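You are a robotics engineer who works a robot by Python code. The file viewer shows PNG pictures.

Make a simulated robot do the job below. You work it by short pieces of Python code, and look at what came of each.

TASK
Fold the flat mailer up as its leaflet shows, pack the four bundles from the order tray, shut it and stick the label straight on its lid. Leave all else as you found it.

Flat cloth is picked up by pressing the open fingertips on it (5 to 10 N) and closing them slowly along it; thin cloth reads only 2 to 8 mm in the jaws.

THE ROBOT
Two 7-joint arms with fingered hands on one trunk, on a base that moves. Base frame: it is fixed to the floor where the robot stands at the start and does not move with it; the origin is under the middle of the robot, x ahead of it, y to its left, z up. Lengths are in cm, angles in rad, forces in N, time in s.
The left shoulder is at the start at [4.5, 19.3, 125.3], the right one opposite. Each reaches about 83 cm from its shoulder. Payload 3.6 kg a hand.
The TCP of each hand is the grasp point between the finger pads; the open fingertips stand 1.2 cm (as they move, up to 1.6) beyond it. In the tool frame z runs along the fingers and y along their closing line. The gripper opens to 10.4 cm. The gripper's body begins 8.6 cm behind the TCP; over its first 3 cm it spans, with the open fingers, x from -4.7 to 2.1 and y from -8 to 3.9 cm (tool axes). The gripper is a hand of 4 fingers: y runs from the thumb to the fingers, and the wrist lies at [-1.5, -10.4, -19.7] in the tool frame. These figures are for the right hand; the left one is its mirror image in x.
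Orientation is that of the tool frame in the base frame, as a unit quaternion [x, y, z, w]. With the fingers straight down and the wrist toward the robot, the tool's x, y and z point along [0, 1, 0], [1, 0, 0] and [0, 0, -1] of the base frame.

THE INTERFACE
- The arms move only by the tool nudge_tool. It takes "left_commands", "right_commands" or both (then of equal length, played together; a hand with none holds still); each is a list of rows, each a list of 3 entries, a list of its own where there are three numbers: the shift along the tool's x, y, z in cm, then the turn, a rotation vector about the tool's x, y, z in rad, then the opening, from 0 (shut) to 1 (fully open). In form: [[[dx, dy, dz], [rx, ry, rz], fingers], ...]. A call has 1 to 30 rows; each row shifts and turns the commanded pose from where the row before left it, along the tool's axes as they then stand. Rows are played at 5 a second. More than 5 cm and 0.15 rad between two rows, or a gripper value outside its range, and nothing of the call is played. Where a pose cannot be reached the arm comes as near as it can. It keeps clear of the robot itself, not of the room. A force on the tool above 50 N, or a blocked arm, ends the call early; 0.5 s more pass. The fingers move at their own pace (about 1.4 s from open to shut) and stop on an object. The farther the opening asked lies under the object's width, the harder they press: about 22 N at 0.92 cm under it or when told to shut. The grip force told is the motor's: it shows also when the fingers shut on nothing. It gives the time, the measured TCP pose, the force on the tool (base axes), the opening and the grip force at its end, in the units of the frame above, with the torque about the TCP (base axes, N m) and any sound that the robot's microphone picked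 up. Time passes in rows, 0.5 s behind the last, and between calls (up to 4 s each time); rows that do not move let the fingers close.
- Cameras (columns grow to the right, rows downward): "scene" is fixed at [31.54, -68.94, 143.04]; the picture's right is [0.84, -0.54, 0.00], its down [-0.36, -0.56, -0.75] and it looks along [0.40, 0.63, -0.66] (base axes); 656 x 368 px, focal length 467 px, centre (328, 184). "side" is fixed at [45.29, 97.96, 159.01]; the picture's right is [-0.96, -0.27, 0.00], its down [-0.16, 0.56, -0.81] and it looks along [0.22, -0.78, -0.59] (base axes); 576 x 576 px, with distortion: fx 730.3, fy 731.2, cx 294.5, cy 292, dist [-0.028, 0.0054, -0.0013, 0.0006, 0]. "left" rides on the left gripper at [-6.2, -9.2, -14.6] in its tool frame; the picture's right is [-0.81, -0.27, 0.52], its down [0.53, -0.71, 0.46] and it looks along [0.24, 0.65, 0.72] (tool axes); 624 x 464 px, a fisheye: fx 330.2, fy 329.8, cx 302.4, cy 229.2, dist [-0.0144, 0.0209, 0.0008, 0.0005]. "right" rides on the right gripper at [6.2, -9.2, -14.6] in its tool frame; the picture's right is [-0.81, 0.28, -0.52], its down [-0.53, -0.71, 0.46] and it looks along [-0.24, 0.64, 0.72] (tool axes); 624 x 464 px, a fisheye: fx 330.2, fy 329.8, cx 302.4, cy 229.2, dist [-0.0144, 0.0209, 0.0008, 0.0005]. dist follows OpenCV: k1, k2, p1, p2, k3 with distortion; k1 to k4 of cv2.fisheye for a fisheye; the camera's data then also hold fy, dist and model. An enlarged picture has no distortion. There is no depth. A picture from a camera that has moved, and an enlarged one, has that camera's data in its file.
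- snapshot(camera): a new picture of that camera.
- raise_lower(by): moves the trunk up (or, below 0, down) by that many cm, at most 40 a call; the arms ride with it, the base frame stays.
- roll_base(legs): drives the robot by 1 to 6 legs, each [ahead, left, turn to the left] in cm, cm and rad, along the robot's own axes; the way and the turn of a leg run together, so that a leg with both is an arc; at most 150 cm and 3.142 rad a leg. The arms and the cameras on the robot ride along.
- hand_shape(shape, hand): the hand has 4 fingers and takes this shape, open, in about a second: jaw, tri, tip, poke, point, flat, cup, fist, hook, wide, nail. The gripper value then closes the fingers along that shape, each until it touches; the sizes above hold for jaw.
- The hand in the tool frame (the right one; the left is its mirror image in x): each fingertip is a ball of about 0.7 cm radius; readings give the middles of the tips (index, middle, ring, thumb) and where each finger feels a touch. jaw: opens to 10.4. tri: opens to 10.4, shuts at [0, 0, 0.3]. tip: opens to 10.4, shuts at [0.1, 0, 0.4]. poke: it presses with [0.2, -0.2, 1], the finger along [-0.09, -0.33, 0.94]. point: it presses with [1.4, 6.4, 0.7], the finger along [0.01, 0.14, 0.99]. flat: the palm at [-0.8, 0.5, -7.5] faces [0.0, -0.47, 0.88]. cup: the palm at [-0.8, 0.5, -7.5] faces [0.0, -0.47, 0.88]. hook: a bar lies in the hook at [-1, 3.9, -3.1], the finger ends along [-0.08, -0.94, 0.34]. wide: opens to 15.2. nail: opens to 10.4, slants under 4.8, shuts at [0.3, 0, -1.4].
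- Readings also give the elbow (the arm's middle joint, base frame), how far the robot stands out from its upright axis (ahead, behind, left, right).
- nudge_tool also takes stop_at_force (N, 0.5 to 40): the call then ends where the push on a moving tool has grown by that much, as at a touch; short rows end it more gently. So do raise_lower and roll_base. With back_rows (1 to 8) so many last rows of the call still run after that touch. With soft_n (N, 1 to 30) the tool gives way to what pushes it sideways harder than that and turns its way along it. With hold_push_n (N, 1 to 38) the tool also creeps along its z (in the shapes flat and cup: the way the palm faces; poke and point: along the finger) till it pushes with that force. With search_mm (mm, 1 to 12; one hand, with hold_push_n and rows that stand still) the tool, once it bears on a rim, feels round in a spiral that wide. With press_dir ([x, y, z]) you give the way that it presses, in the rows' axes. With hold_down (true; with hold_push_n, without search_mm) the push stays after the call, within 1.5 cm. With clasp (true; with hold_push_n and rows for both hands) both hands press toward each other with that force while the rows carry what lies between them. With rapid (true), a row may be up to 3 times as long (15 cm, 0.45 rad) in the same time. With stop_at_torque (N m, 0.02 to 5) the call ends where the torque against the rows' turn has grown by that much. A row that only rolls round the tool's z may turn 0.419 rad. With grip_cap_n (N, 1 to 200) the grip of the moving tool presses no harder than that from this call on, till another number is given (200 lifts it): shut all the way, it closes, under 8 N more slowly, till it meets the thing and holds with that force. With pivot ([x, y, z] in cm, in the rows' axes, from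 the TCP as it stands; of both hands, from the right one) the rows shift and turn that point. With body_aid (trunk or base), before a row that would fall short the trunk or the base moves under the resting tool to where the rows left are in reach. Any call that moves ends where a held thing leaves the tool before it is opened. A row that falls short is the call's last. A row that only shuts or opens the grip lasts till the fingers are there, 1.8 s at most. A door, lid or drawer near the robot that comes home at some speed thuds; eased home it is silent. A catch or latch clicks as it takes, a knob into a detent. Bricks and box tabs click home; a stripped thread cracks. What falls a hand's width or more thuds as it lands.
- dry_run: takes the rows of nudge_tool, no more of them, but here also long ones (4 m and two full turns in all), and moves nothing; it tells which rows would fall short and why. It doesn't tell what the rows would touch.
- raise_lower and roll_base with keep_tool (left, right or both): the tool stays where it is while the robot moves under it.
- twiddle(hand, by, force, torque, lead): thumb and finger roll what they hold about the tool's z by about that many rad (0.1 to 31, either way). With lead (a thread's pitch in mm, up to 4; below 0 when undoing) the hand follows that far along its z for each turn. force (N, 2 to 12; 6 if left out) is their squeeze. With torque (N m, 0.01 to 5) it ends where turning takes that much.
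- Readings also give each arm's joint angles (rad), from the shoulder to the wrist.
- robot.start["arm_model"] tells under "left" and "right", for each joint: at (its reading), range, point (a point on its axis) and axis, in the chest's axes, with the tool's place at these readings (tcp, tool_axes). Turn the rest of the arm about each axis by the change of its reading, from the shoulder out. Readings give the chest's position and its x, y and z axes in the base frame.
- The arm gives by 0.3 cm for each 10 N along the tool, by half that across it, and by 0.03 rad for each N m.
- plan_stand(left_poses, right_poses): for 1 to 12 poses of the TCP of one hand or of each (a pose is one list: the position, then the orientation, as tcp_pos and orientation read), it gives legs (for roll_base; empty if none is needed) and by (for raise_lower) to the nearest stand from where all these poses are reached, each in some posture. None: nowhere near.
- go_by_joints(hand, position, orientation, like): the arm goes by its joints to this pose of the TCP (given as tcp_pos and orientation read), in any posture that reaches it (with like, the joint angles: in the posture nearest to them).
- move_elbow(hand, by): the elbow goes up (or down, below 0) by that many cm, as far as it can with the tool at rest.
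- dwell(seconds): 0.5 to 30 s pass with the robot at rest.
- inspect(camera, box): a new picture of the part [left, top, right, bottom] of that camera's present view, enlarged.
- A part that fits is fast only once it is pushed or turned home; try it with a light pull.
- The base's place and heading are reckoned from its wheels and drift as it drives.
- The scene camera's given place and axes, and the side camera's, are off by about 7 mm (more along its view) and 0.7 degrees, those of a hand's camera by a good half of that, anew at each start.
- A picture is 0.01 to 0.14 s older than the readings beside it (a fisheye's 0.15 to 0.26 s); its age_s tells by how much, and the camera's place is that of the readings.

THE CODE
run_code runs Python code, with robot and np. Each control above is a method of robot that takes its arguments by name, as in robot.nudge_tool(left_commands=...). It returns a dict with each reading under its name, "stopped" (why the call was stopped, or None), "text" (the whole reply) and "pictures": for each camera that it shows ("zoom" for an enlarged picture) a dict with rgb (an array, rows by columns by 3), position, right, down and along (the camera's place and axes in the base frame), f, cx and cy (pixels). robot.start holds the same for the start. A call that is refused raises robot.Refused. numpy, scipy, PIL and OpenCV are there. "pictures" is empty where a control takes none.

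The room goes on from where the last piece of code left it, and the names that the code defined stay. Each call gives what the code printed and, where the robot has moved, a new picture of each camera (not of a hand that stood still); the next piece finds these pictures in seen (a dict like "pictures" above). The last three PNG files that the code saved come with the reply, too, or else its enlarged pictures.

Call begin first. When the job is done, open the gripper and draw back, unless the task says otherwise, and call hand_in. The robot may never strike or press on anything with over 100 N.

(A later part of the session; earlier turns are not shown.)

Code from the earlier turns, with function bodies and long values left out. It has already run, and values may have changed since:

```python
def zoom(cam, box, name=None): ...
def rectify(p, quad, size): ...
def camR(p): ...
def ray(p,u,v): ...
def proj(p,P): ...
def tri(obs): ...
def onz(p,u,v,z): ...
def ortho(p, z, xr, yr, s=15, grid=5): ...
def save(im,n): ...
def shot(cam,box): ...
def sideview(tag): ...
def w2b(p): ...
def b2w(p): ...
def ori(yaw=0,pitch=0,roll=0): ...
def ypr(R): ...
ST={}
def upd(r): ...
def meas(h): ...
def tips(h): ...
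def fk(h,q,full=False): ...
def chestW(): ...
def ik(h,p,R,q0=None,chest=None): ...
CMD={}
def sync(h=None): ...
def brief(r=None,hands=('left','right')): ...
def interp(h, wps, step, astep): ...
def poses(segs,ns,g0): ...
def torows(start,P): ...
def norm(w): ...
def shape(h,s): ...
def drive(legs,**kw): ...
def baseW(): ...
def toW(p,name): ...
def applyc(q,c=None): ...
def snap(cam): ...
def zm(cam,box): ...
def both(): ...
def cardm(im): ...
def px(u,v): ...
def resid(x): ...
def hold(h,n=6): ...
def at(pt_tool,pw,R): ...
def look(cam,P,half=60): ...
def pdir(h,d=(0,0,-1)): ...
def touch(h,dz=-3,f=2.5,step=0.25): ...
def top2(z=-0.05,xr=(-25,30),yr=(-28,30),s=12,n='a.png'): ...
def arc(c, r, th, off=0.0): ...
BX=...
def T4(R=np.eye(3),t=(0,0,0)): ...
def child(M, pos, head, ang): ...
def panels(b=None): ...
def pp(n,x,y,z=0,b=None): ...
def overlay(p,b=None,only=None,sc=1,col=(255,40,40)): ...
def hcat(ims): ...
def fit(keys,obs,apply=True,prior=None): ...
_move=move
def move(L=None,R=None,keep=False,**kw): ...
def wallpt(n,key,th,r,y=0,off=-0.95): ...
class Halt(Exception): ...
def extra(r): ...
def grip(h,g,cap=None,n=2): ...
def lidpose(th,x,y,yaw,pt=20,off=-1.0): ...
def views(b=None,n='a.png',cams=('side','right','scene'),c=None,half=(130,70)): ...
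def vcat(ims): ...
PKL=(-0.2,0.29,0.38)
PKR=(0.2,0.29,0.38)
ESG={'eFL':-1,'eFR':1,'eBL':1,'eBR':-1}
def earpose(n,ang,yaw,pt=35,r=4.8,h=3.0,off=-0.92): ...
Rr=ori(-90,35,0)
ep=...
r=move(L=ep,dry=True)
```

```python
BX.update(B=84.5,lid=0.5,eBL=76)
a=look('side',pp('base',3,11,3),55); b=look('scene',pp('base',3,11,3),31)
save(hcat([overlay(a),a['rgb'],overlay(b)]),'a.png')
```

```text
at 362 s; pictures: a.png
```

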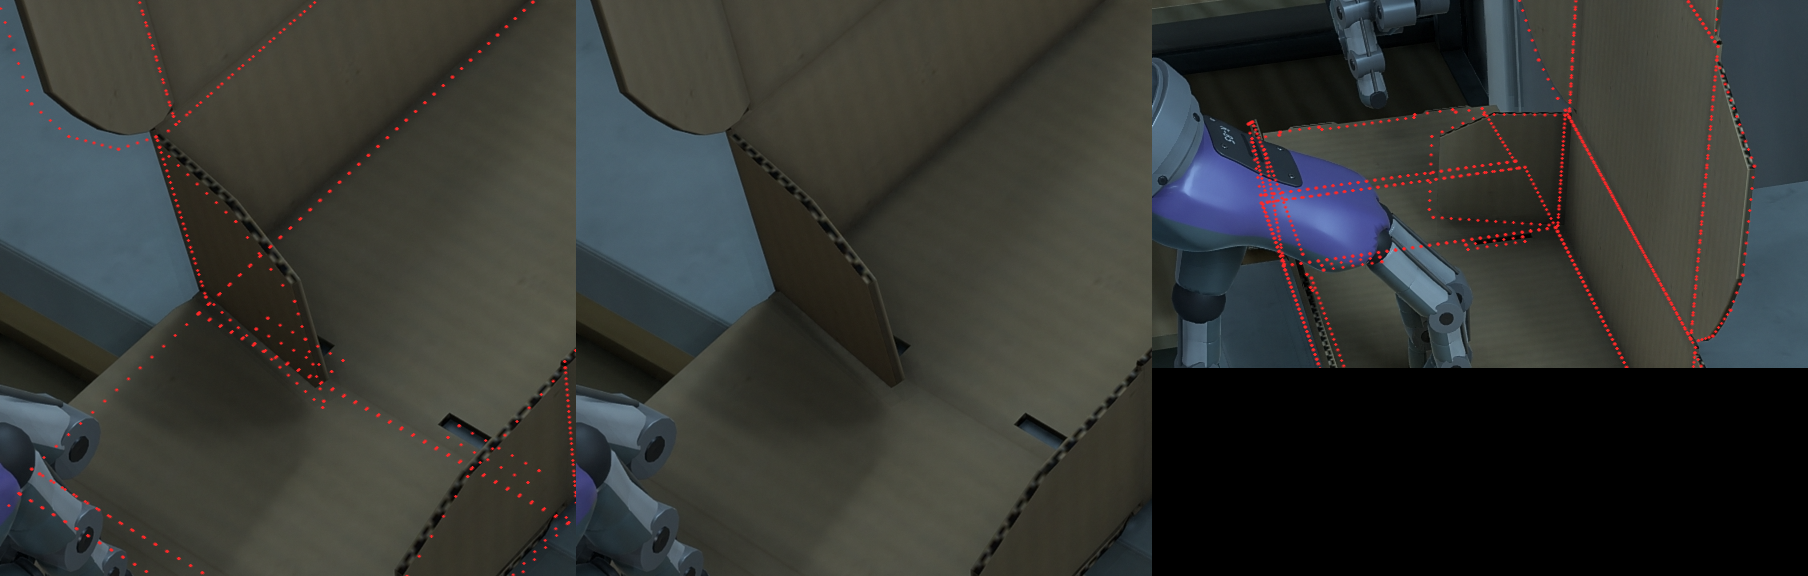

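```python
BX['v']+=0.1
move(L=[earpose('eBL',65,-88,off=-1.4,h=2.6),earpose('eBL',85,-82,h=2.6),earpose('eBL',100,-78,h=2.6),earpose('eBL',115,-74,h=2.6),earpose('eBL',127,-70,h=2.6),earpose('eBL',137,-67,h=2.6)],step=0.6,astep=0.05,stop_at_force=6,still=2)
i1=overlay(look('side',pp('base',3,11,3),55),dict(eBL=130))
move(L=[earpose('eBL',115,-76),earpose('eBL',90,-82),earpose('eBL',70,-88,off=-1.6)],step=0.7)
Rr=ori(-90,35,0)
move(L=(at(PKL,pp('base',0,21,3.3),Rr),Rr),step=1.2,still=2)
i2=overlay(look('side',pp('base',3,11,3),55),dict(eBL=88))
ep=[earpose('eFL',0,-90,r=10.5,off=-2.3),earpose('eFL',0,-90,off=-2.3,h=2.6)]+[earpose('eFL',a,y,h=2.6) for a,y in[(10,-90),(25,-90),(40,-90),(55,-90),(70,-92),(85,-94),(100,-96),(115,-98),(126,-100),(136,-100)]]
move(L=ep[:2],step=1.2,stop_at_force=4)
for w in [ep[2:5],ep[5:8],ep[8:]]:
    r=move(L=w,step=0.5,astep=0.05,stop_at_force=6,still=3)
    if r['stopped']: break
i3=overlay(look('side',pp('base',-3,11,3),55),dict(eBL=88,eFL=130))
save(hcat([i1,i2,i3]),'b.png')
```

```text
L [-1.69 23.91  2.9 ] ypr [-67.  35.  -0.] F [-0.1  0.8 -0.4] w 0.0 gf 0.0 dcmd [-0.   -0.07  0.03] {'touch': [[0.27, 0.22, 0.98], None, None, None]}
L [-1.47 29.85  3.33] ypr [-88.  35.   0.] F [ 0.8 -0.3 -0.3] w 0.0 gf 0.2 dcmd [ 0.12 -0.01  0.  ] 
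L [-4.25 36.83  3.26] ypr [-90.  35.  -0.] F [-0.1  0.  -0. ] w 0.0 gf 0.0 dcmd [ 0.08 -0.03  0.  ] 
L [-13.66  31.69   2.41] ypr [-90.  35.  -0.] F [ 0.5  0.4 -0.1] w 0.0 gf 0.1 dcmd [0.29 0.07 0.03] 
L [-8.62 31.12  2.65] ypr [-90.  35.  -0.] F [-0.8  0.5 -0.2] w 0.0 gf 0.1 dcmd [-0.09  0.    0.04] {'touch': [[0.35, 0.74, 0.31], None, None, None]}
L [-6.32 28.12  2.85] ypr [-94.  35.   0.] F [-0.5  0.7 -0.2] w 0.0 gf 0.1 dcmd [-0.11  0.   -0.04] {'touch': [[0.0, 0.62, 0.77], None, None, None]}
L [-6.94 24.    2.61] ypr [-100.   35.    0.] F [0.9 0.5 0.2] w 0.0 gf 0.0 dcmd [-0.25 -0.04  0.16] {'touch': [[-0.55, 0.36, 0.53], None, None, None]}
at 389 s; pictures: scene, left, side, b.png
```

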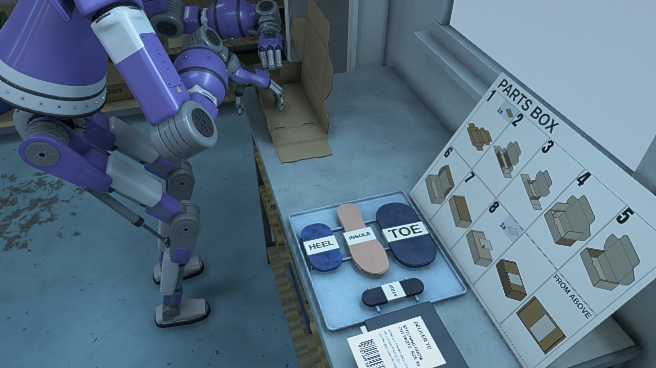

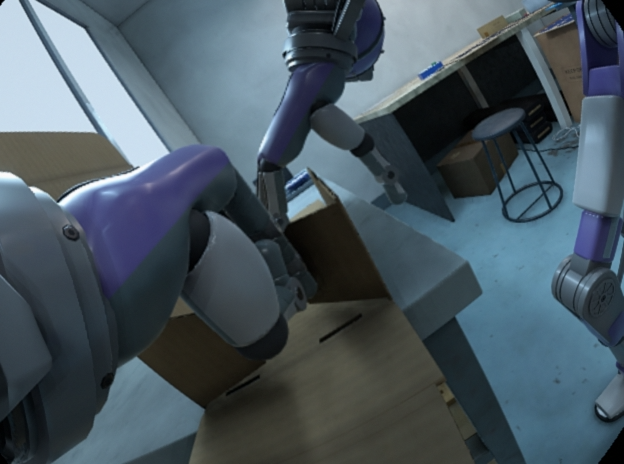

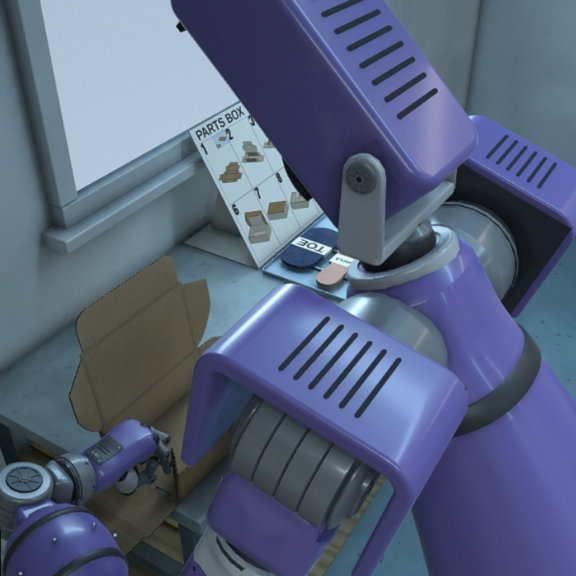

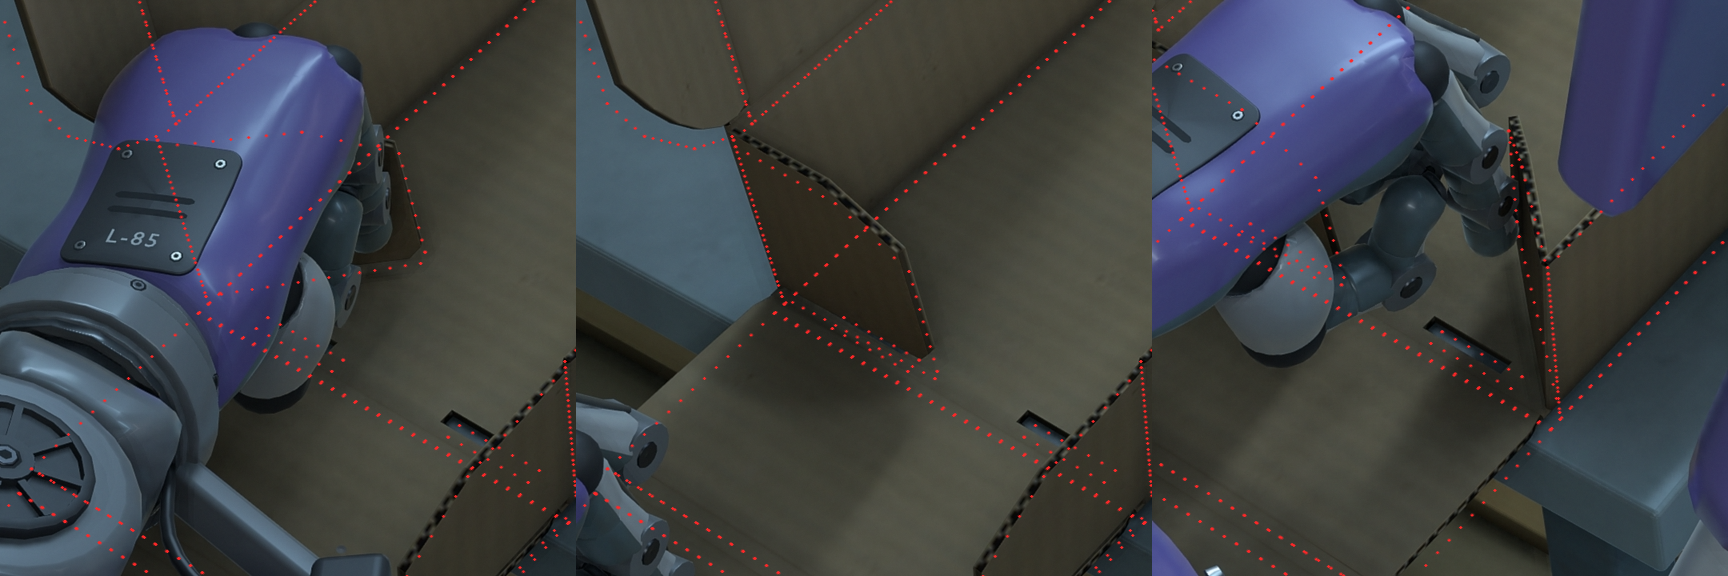

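```python
move(L=[earpose('eFL',115,-98),earpose('eFL',90,-94),earpose('eFL',70,-90,off=-1.6)],step=0.7)
Rr=ori(-90,35,0)
move(L=[(at(PKL,pp('base',-1,21,3.5),Rr),Rr),((-5,38,12),ori(-80,5,0))],step=1.5,still=2)
BX.update(eBL=88,eFL=88,B=84,v=15.25,u=-4.75)
views(None,'a.png',cams=('side','left','scene','right'))
```

```text
L [-7.01 29.96  3.1 ] ypr [-90.  35.  -0.] F [ 0.4 -0.3  0.2] w 0.0 gf 0.0 dcmd [-0.17 -0.    0.07] 
L [-4.83 38.19 11.83] ypr [-80.   5.  -0.] F [-0.2 -0.   0.4] w 0.0 gf 0.0 dcmd [-0.17 -0.19  0.17]
at 394 s; pictures: scene, left, side, a.png
```

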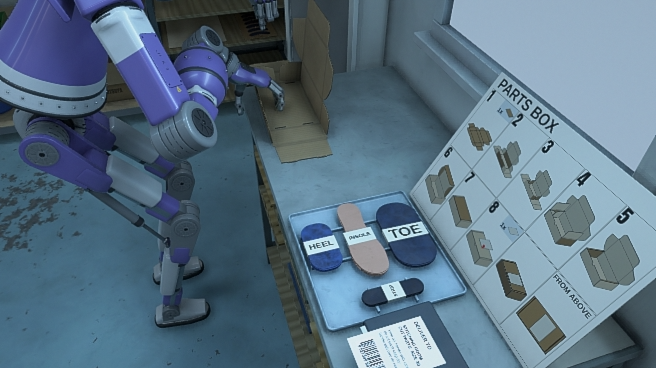

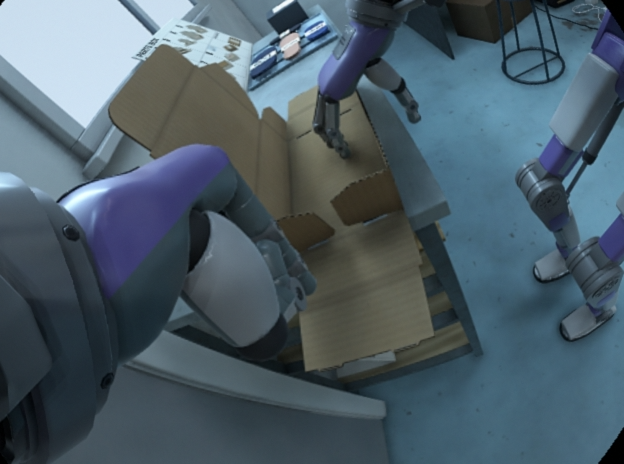

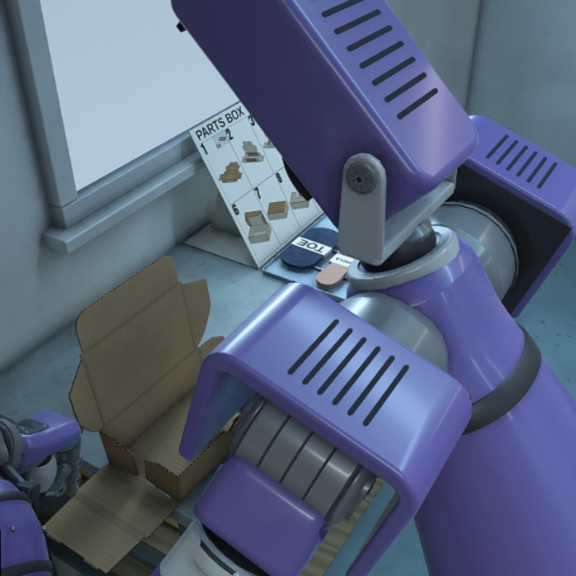

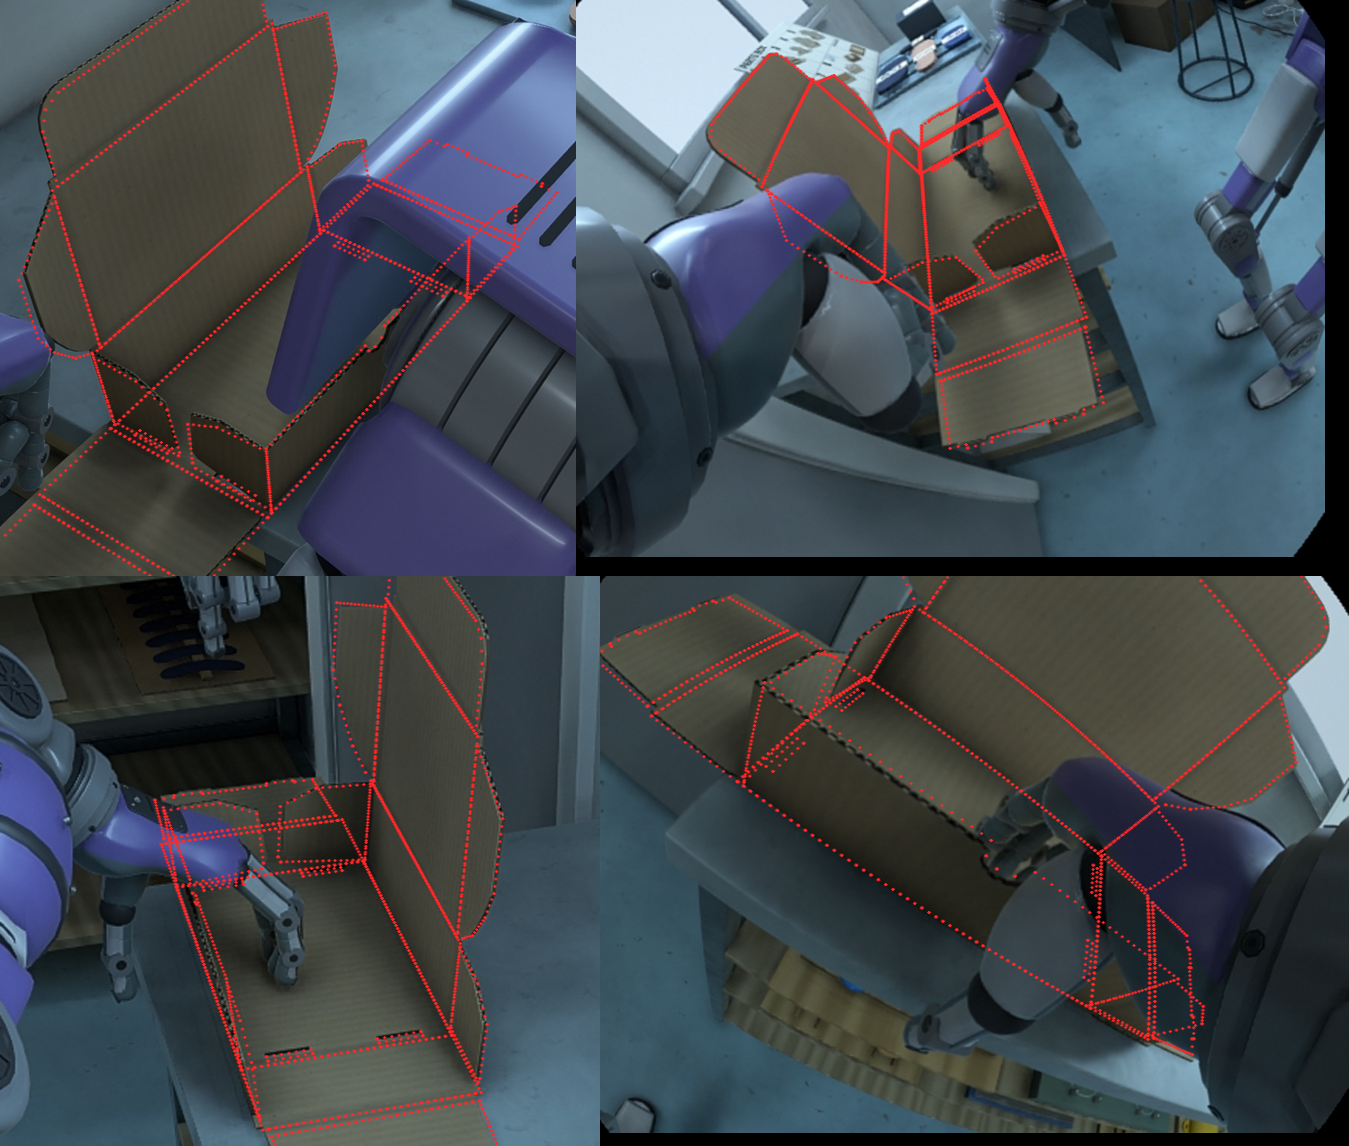

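```python
BX.update(B=83.5,F=86)
move(L=((-8,42,16),ori(-45,0,-30)))
shape('left','jaw')
def dpose(a,lag=0,d=3.4,xl=8.5):
    Rr=ori(a-lag+BX['yaw'],0,-90); return (at((0,0,0.35),pp('dL',d,-xl,0,{'dL':a}),Rr),Rr)
w0=dpose(20,0,10); 
r=move(L=[(w0[0],w0[1],0.35),dpose(20),dpose(0,10),dpose(-25,15)],dry=True)
for w in (w0,dpose(-25,15)):
    q,e,pts=ik('left',*w); print(q,round(e,2),pts[3],pts[5])
if 'every row' in r['text']:
    move(L=(w0[0],w0[1],0.35),step=1.5,astep=0.08)
    move(L=dpose(20),step=0.8,stop_at_force=3)
    views(None,'a.png',cams=('side','left','scene'))
```

```text
L [-7.94 41.93 16.15] ypr [-45.   0. -30.] F [-0.  -0.6 -0.8] w 0.0 gf 0.1 dcmd [-0.06  0.07 -0.15] 
every row is in reach
left fingertips at the last pose, as now bent (base frame): [[97.0, 33.2, 91.2], [97.1, 32.9, 89.5], [97.4, 33.1, 87.8], [90.7, 43.0, 90.6]]
[ 0.24  0.13  0.24  1.99  1.54 -0.78  0.29] 0.0 [-44.11  45.31  10.43] [-15.78  50.44  13.39]
[ 1.19  0.22 -0.11  0.72  1.79 -1.74 -0.14] 0.01 [-17.29  47.05  19.79] [10.63 50.33 12.89]
L [ 0.44 34.87 14.83] ypr [ 19.  -0. -90.] F [ 0.3 -0.2 -0.1] w 3.59 gf 0.0 dcmd [-0.01  0.25  0.06] 
L [ 2.49 29.06 14.69] ypr [ 19.  -0. -90.] F [ 0.  -0.5 -1. ] w 3.59 gf 0.0 dcmd [ 0.04 -0.2  -0.04]
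at 405 s; pictures: scene, left, side, a.png
```

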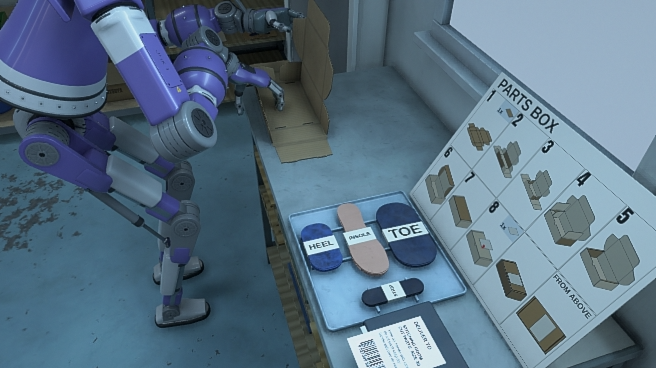

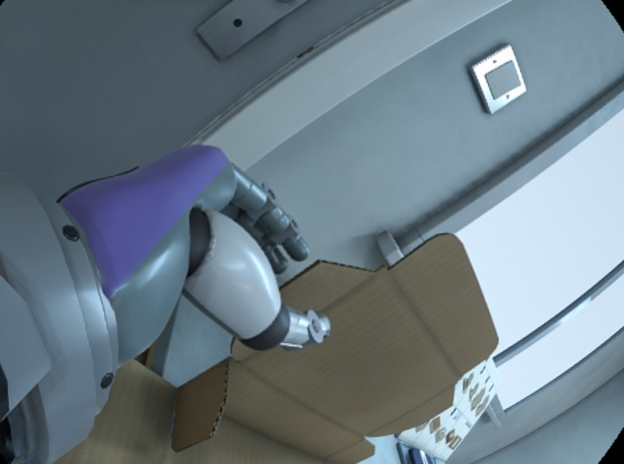

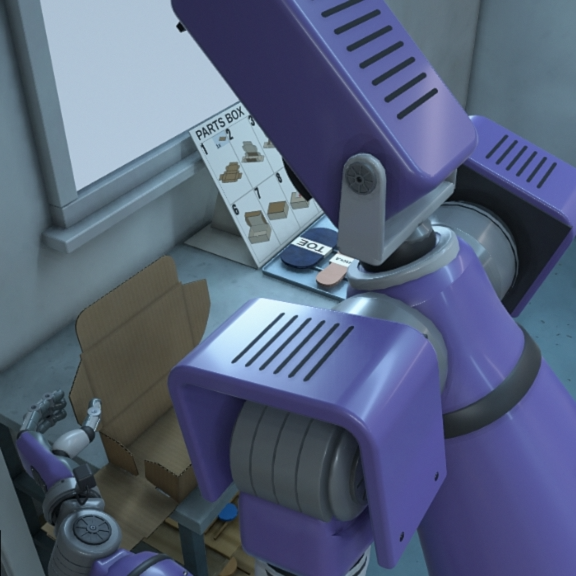

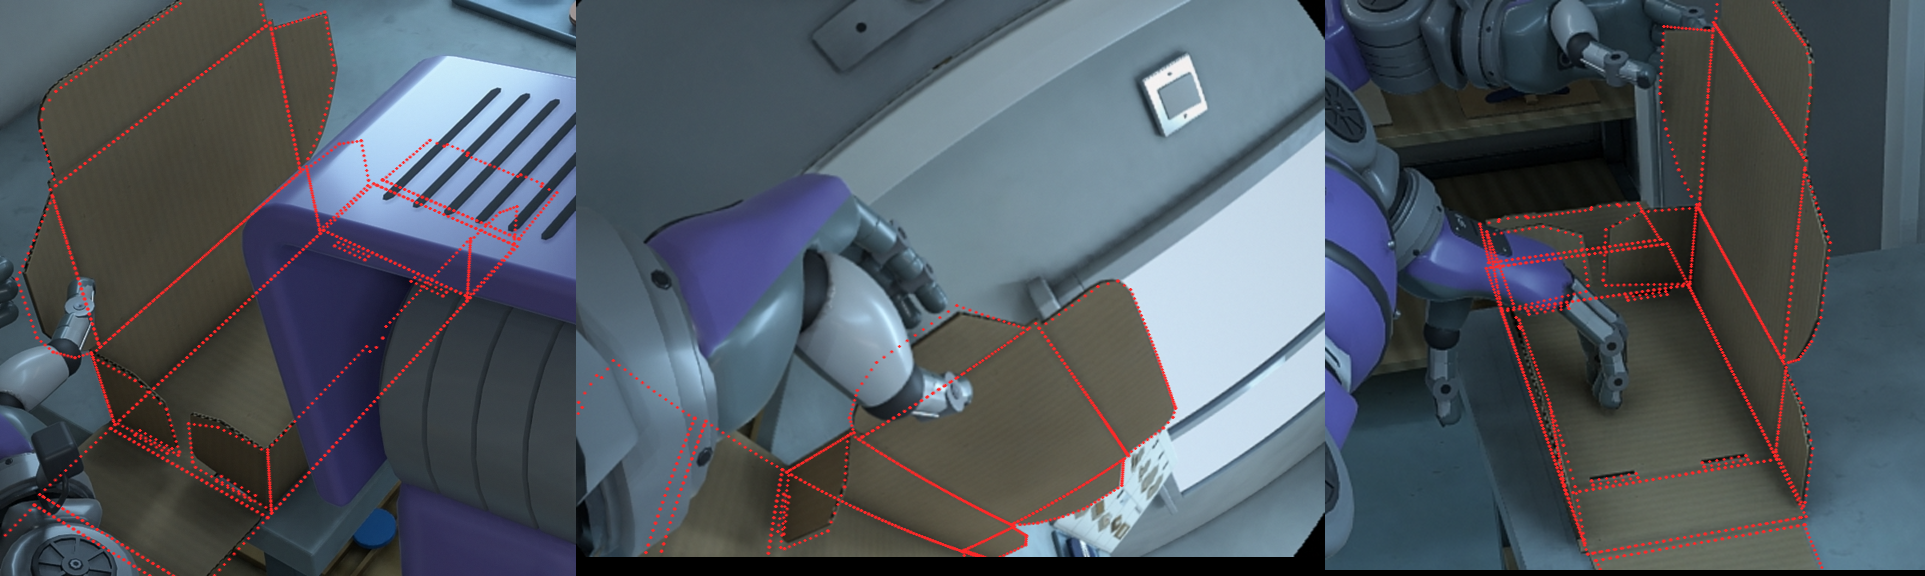

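```python
grip('left',0,cap=20)
r=move(L=[dpose(10,6),dpose(0,10),dpose(-12,13),dpose(-22,15)],step=0.4,astep=0.05,stop_at_force=6,still=2)
views(dict(dL=-22),'a.png',cams=('side','left','scene'))
move(L=[dpose(-8,8),dpose(2,0)],step=0.4,astep=0.05,stop_at_force=6)
grip('left',0.35)
views(dict(dL=0),'b.png',cams=('side','left','scene'))
```

```text
L [ 2.54 29.04 14.71] ypr [ 19.   0. -90.] F [-0.   0.1  0.1] w 0.02 gf 19.9 dcmd [-0.   -0.18 -0.06] {'touch': [[-0.53, 0.03, 0.55], [1.0, -0.16, 0.28], [2.82, -0.41, -0.02], [-0.04, -0.51, 0.2]]}
L [ 5.24 28.87 14.41] ypr [-38.   0. -90.] F [-0.3 -2.5 -0.1] w 0.02 gf 20.1 dcmd [ 0.04 -0.16 -0.01] {'touch': [[-0.77, -0.01, 0.6], [0.96, -0.26, 0.42], [2.71, -0.41, 0.17], [-0.08, -0.52, 0.13]]}
L [ 3.51 29.34 14.62] ypr [  1.   0. -90.] F [0.9 2.4 0. ] w 0.02 gf 20.2 dcmd [ 0.18 -0.28 -0.07] {'touch': [[-0.72, -0.09, 0.37], [1.14, -0.28, 0.36], [2.64, -0.47, 0.05], [0.02, -0.5, 0.31]]}
L [ 3.6  29.08 14.58] ypr [  1.   0. -90.] F [ 0.2  0.5 -0.6] w 3.61 gf 0.1 dcmd [ 0.09 -0.02 -0.03]
at 418 s; pictures: scene, left, side, a.png, b.png
```

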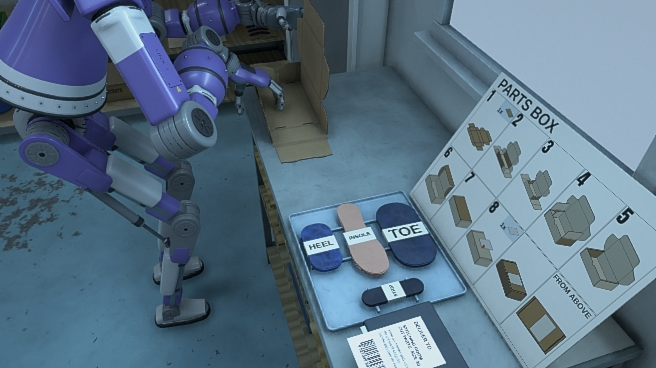

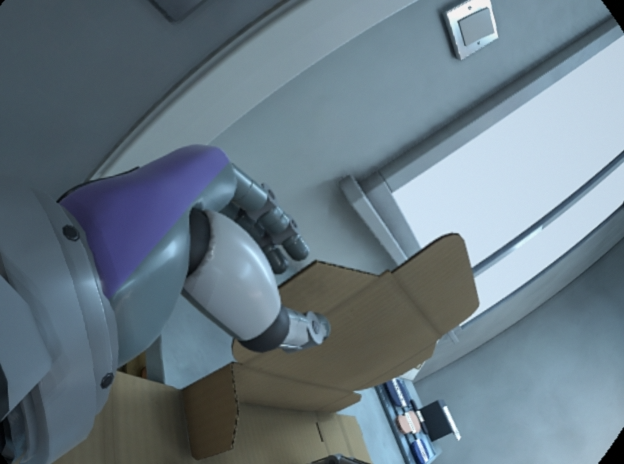

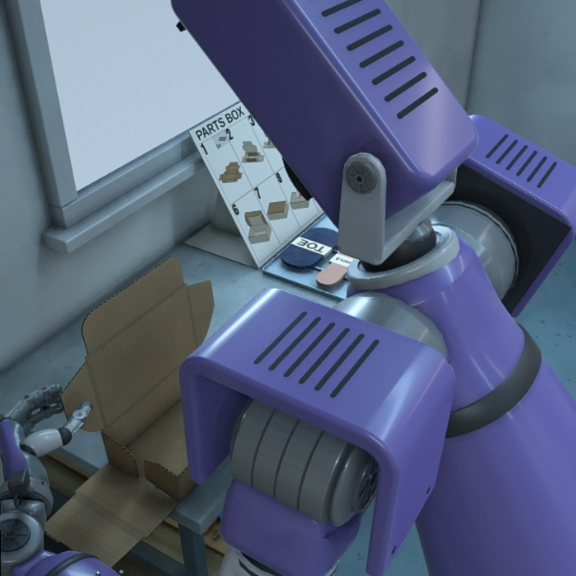

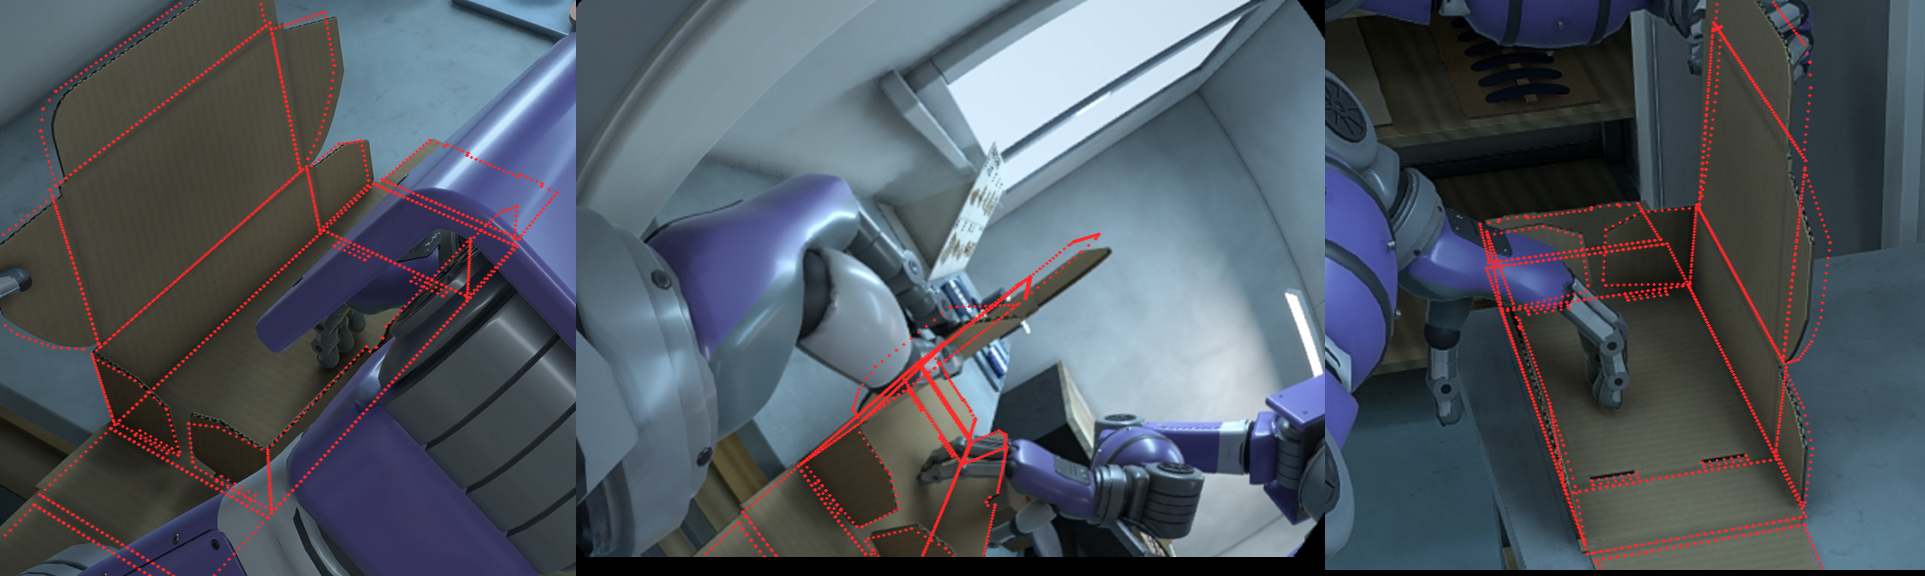

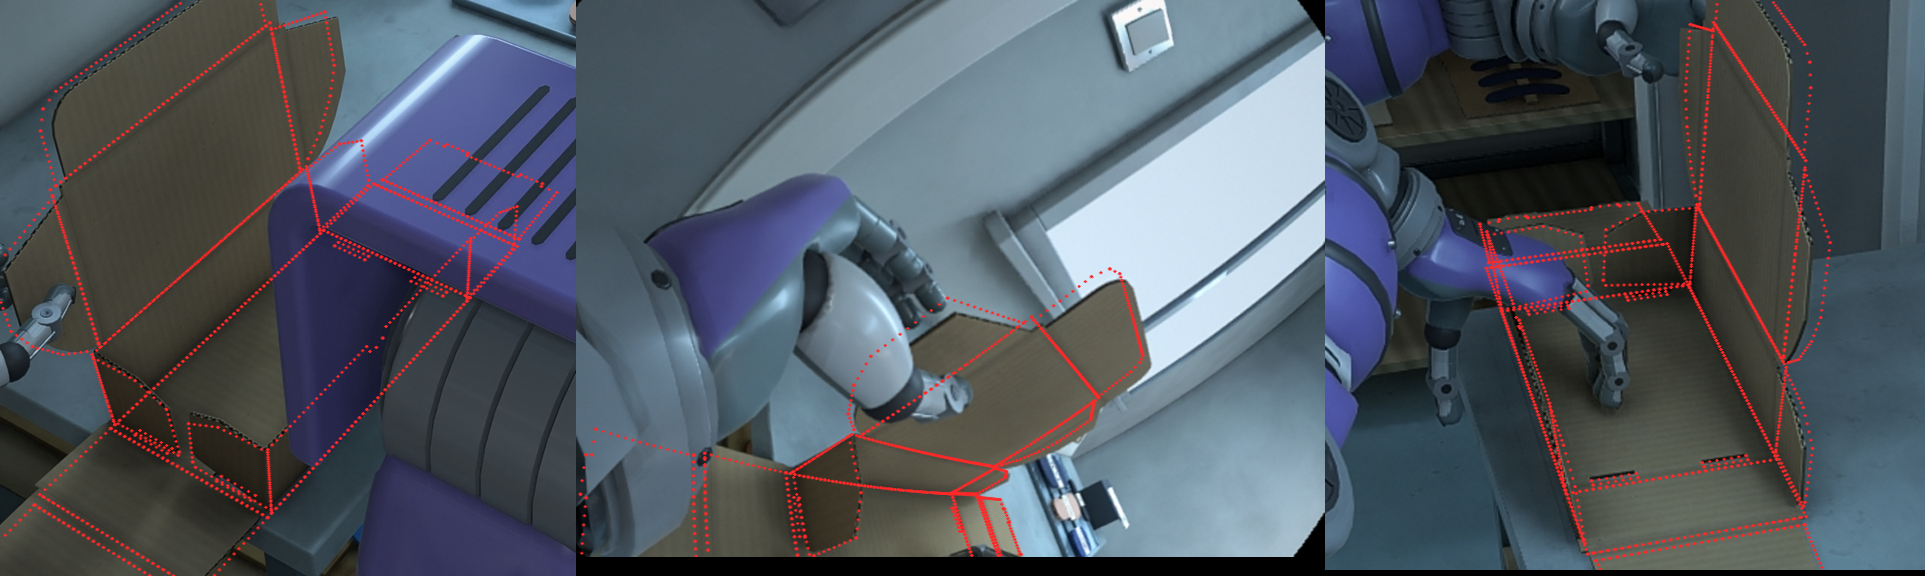

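```python
BX.update(dL=-5,B=86,lid=1)
def unhold(h,up=3.0):
    sync(h); _move(**{h[0].upper():(CMD[h][0]+[0,0,up],None)},step=0.8,quiet=True,still=1); sync(h); brief(hands=[h])
move(L=[(CMD['left'][0]+[0,8,0],None),((-10,36,16),ori(-10,0,-30)),((-12.2,30,13),ori(0,4,0),0.8)],step=1.8)
unhold('right',4)
move(R=[((-12.2,14,10),ori(0,4,0)),((-12,-2,13),ori(45,10,0)),((-5,-14,9),ori(85,25,0))],step=1.8)
shape('right','poke')
move(L=[((-12.1,16.3,11),ori(0,4,0)),((-12.1,16.3,2.2),ori(0,4,0))],step=1.2,stop_at_force=4)
touch('left',-2); hold('left',12)
views(None,'a.png',cams=('side','left','scene','right')); print(ST['right_fingertips'])
```

```text
>> left hand out of reach, approached as far as the arm can: row 17 (row 17: joint 4 at its end (1 is at the shoulder); short by 1.1 cm and 0.087 rad)
Traceback (most recent call last):
  File "code52", line 5, in <module>
    move(L=[(CMD['left'][0]+[0,8,0],None),((-10,36,16),ori(-10,0,-30)),((-12.2,30,13),ori(0,4,0),0.8)],step=1.8)
    ~~~~^^^^^^^^^^^^^^^^^^^^^^^^^^^^^^^^^^^^^^^^^^^^^^^^^^^^^^^^^^^^^^^^^^^^^^^^^^^^^^^^^^^^^^^^^^^^^^^^^^^^^^^^
  File "code27", line 10, in move
    return _move(L=L,R=R,**kw)
  File "code9", line 51, in move
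    extra(r)
    ~~~~~^^^
  File "code32", line 7, in extra
    sync(); raise Halt('fell short')
            ^^^^^^^^^^^^^^^^^^^^^^^^
Halt: fell short
at 422 s; pictures: scene, left, side
```

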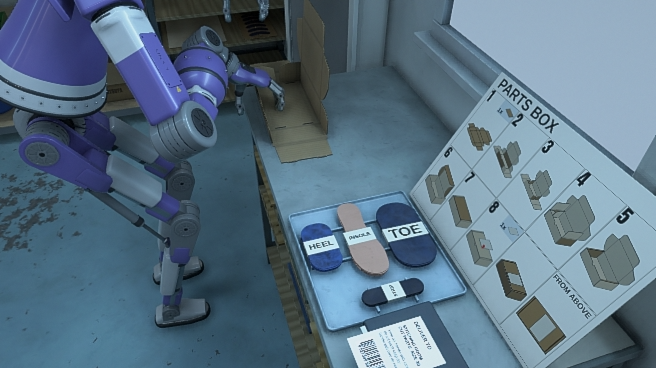

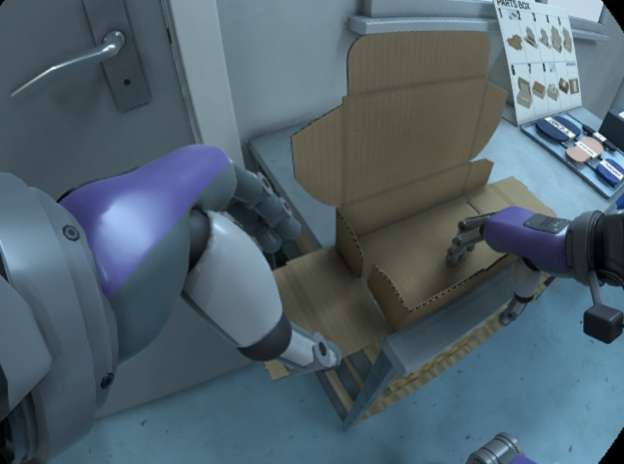

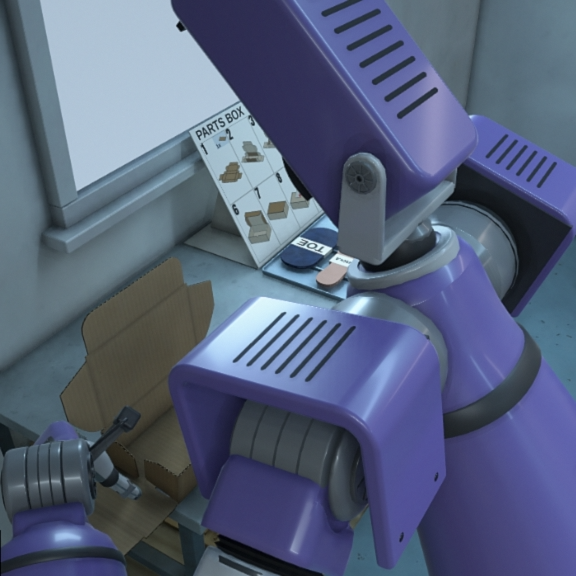

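```python
_move2=move
def move(L=None,R=None,check=True,**kw):
    if check and not kw.get('dry'):
        import io,contextlib
        with contextlib.redirect_stdout(io.StringIO()):
            r=_move2(L=L,R=R,dry=True,**{k:v for k,v in kw.items() if k in('step','astep','keep')})
        if 'every row' not in r['text']: print(r['text']); raise Halt('dry run: short')
    return _move2(L=L,R=R,**kw)
def trunk(by):
    r=upd(robot.raise_lower(by=by,keep_tool='both')); extra(r); sync(); print('chest',chestW()[0],r['stopped'])
unhold('right',4)
trunk(7)
move(L=((-10,34,14),ori(-25,4,0),0.8),step=1.8)
move(R=[((-11.5,14,9.5),ori(0,4,0)),((-10,-2,12),ori(45,10,0)),((-5,-14,9),ori(85,25,0))],step=1.8)
shape('right','poke')
move(L=[((-12.1,16.3,10.5),ori(0,4,0)),((-12.1,16.3,2.2),ori(0,4,0))],step=1.2,stop_at_force=4)
touch('left',-2); hold('left',12)
views(None,'a.png',cams=('side','left','scene','right')); print(ST['right_fingertips'])
```

```text
R [-11.9   14.12   4.28] ypr [ 0.  2. -0.] F [ 0.  -0.4  0.1] w 8.26 gf 0.0 dcmd [0. 0. 0.] 
chest [-43.54  21.39  49.26] None
L [-10.01  34.15  13.97] ypr [-25.   4.   0.] F [0.8 0.4 0.6] w 8.14 gf 0.1 dcmd [ 0.01 -0.15  0.03] 
R [ -5.02 -13.84   8.76] ypr [85. 26.  0.] F [-0.2 -0.1 -0.2] w 8.26 gf 0.2 dcmd [ 0.02 -0.16  0.24] 
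L [-11.96  16.45   2.06] ypr [-1.  4.  0.] F [0.4 0.8 0.6] w 8.14 gf 0.1 dcmd [-0.14 -0.15  0.14] 
  >> stopped in row 8 (left hand): the force on the tool changed by as much as was asked; the commanded pose now lies on the row's line, as far along as the tool got
STOPPED: stopped in row 8 (left hand): the force on the tool changed by as much as was asked; the commanded pose now lies on the row's line, as far along as the tool got
L [-12.11  16.36   0.82] ypr [-1.  4.  0.] F [-0.1  0.7  1.2] w 8.19 gf 0.0 dcmd [0. 0. 0.] {'touch': [None, [0.79, 4.92, 1.29], None, None]}
L [-12.01  16.4    0.61] ypr [-0.  6.  0.] F [-2.1 -0.4  9.7] w 8.09 gf 0.0 dcmd [0. 0. 0.] {'touch': [None, [0.91, 4.75, 1.09], None, None]}
[[0.51, -1.26, -0.36], [-0.92, -0.38, -4.65], [-2.48, -0.69, -5.51], [1.62, 1.13, -4.0]]
at 449 s; pictures: scene, right, left, side, a.png
```

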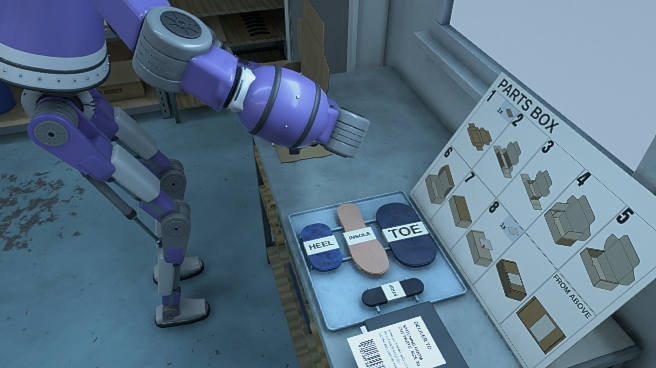

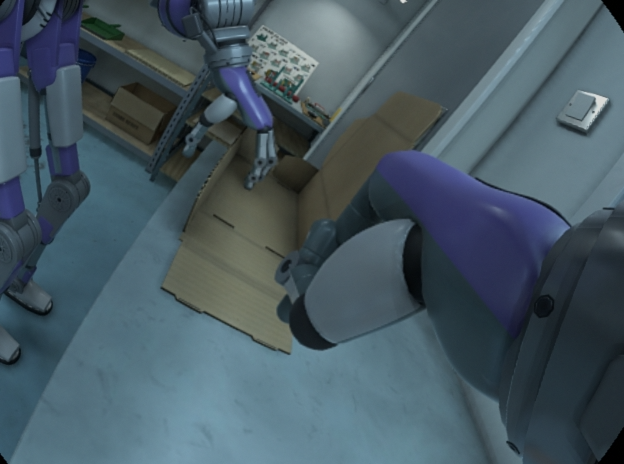

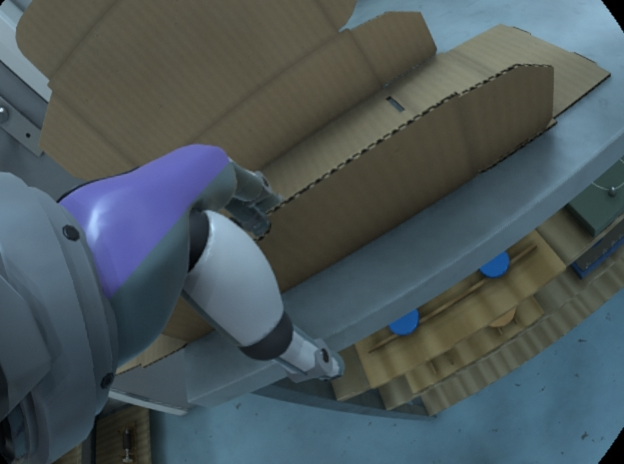

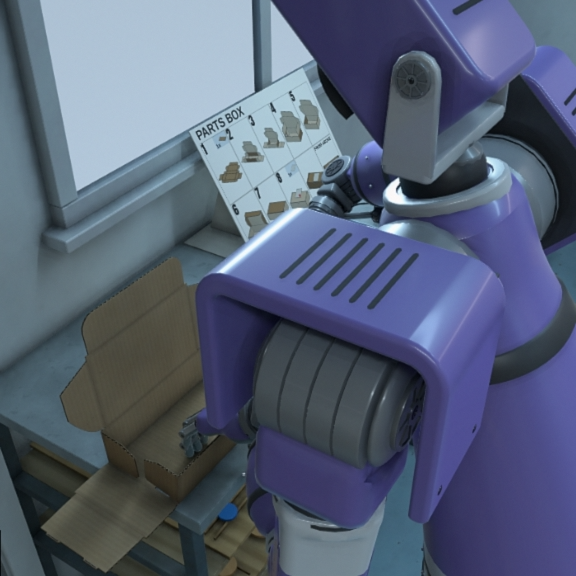

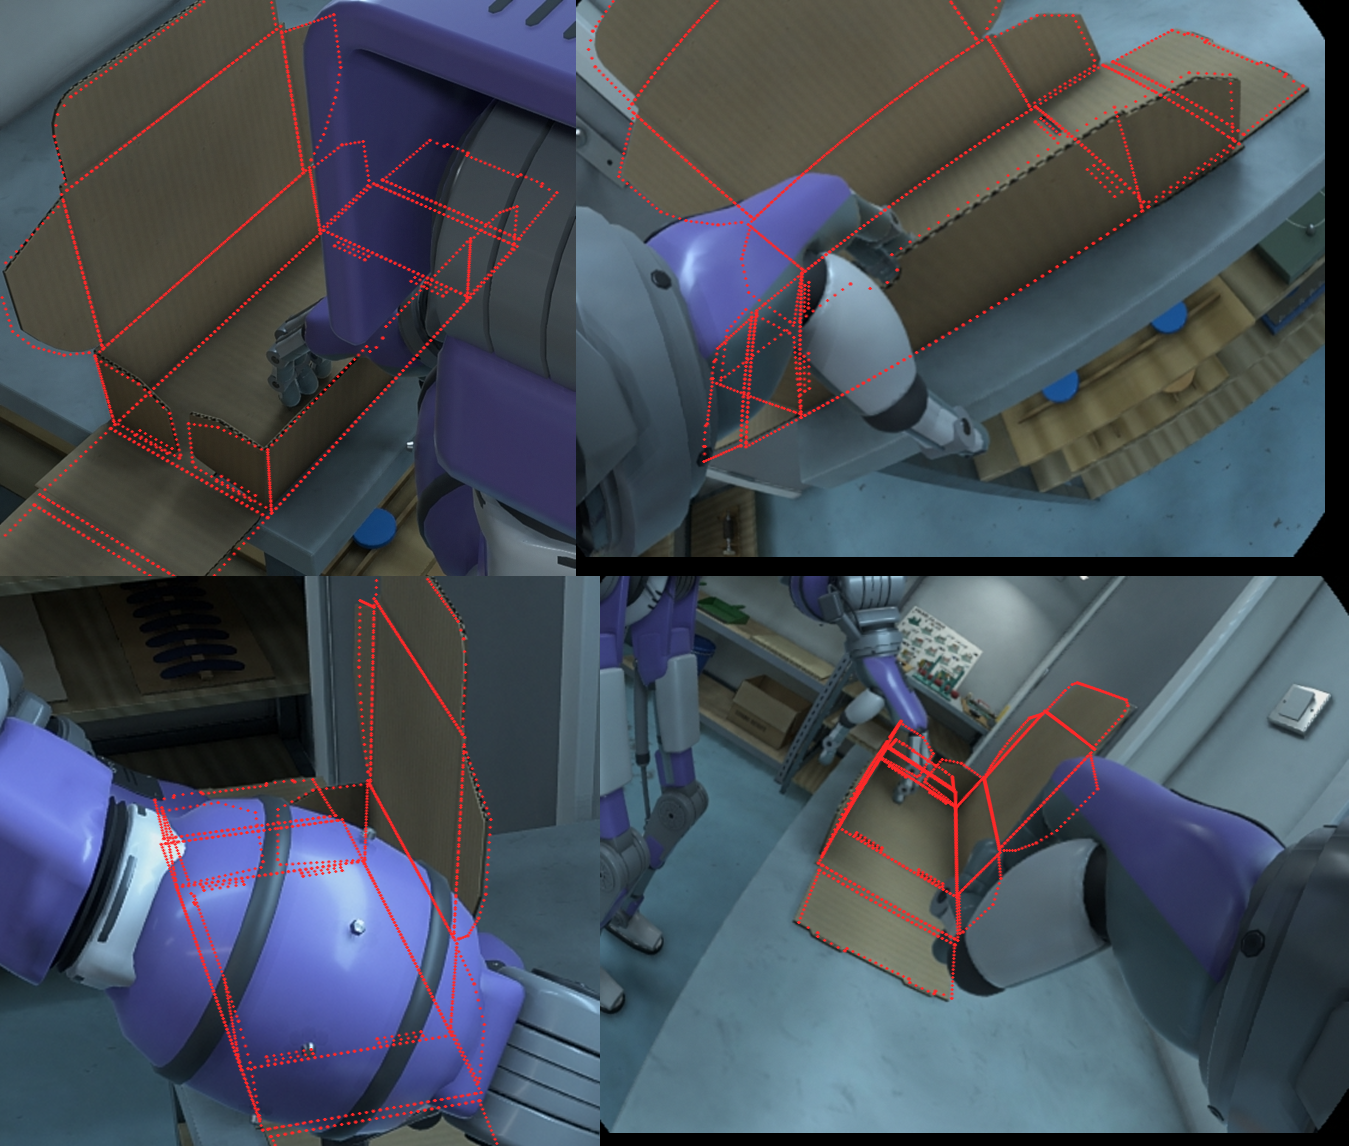

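```python
shape('right','jaw'); robot.dwell(seconds=1); shape('right','poke')
for i in range(2):
    upd(robot.dwell(seconds=1.5)); print(ST['right_fingertips'])
grip('right',1.0,n=3); print(ST['right_fingertips'])
```

```text
[[0.29, -0.05, 0.34], [-0.85, -0.34, -4.69], [-2.52, -0.72, -5.46], [0.61, -0.41, -4.18]]
[[0.29, -0.05, 0.34], [-0.85, -0.34, -4.69], [-2.52, -0.72, -5.46], [0.61, -0.41, -4.18]]
R [ -5.17 -13.87   8.92] ypr [85. 25. -0.] F [-0.1 -0.1  0.1] w 0.0 gf 0.0 dcmd [ 0.17 -0.13  0.08] 
[[0.29, -0.05, 0.34], [-0.85, -0.34, -4.69], [-2.52, -0.72, -5.46], [0.61, -0.41, -4.18]]
at 456 s; pictures: scene, side
```

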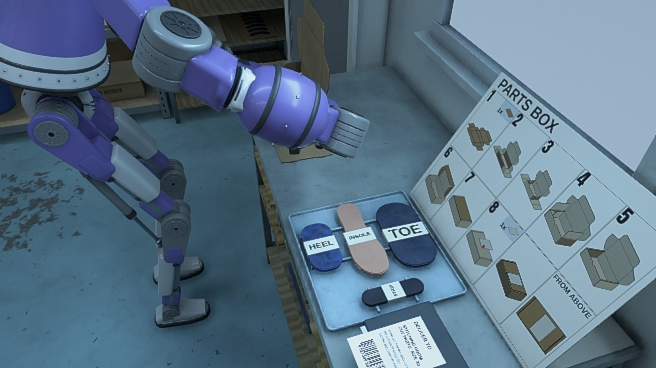

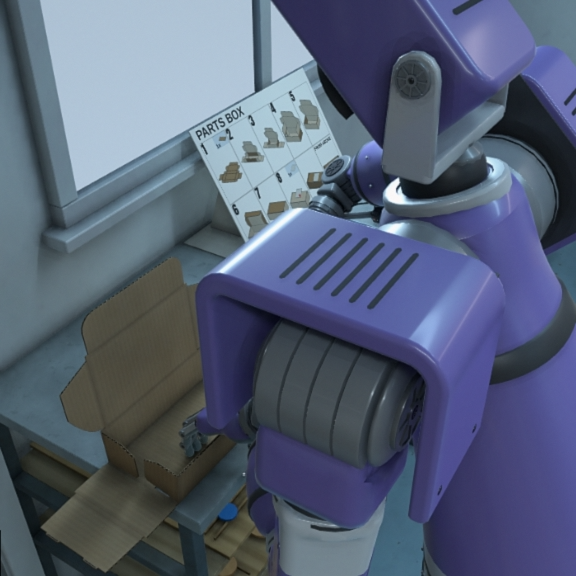

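```python
PKR=(0.29,-0.05,0.34); PKL=(-0.29,-0.05,0.34)
ep=[earpose('eBR',0,88,30,r=9,off=-2.3),earpose('eBR',0,88,32,off=-2.2,h=2.7)]+[earpose('eBR',a,y,h=2.6) for a,y in[(10,88),(25,88),(40,88),(55,86),(70,83),(85,80),(100,76),(115,72),(125,68),(133,65)]]
for w in (ep[0],ep[1],ep[-1]):
    q,e,pts=ik('right',*w); print(q,round(e,2),pts[3],pts[5])
move(R=ep[:2],step=1.2,stop_at_force=4)
for w in [ep[2:5],ep[5:8],ep[8:]]:
    r=move(R=w,step=0.5,astep=0.05,stop_at_force=6,still=3)
    if r['stopped']: break
i1=overlay(snap('left'),dict(eBR=130),sc=1.4)
move(R=[earpose('eBR',115,74),earpose('eBR',90,80),earpose('eBR',70,86,off=-1.6)],step=0.7)
Rr=ori(88,33,0)
move(R=(at(PKR,pp('base',0,-20,3.5),Rr),Rr),step=1.2,still=2)
save(hcat([i1,overlay(snap('left'),dict(eBR=88),sc=1.4)]),'b.png')
```

```text
[ 1.25  0.51 -1.24  0.19  2.52 -1.58 -2.23] 2.57 [-18.7  -10.86  32.05] [  2.71 -22.73  16.58]
[ 1.24  0.45 -1.23  0.19  2.54 -1.56 -2.22] 1.8 [-18.36  -9.14  31.29] [  3.35 -19.42  15.13]
[ 0.77  0.88 -1.05  1.36  2.74 -0.65 -2.06] 0.0 [-31.53 -20.38  29.44] [ -9.07 -12.06  13.17]
right hand would fall short: row 8, 9, 10, 11, 12 (row 8: the arm is stretched; short by 1.3 cm and 0.0 rad; the last pose is in reach with the trunk moved by -10.0 cm; with body_aid the robot looks for a place from which the rows are in reach)
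right fingertips at the last pose, as now bent (base frame): [[85.1, 10.3, 78.7], [85.4, 7.1, 82.7], [86.7, 6.0, 83.2], [84.0, 7.9, 82.2]]
Traceback (most recent call last):
  File "code55", line 6, in <module>
    move(R=ep[:2],step=1.2,stop_at_force=4)
    ~~~~^^^^^^^^^^^^^^^^^^^^^^^^^^^^^^^^^^^
  File "code53", line 8, in move
    if 'every row' not in r['text']: print(r['text']); raise Halt('dry run: short')
                                                       ^^^^^^^^^^^^^^^^^^^^^^^^^^^^
Halt: dry run: short
at 456 s; pictures: scene, side
```

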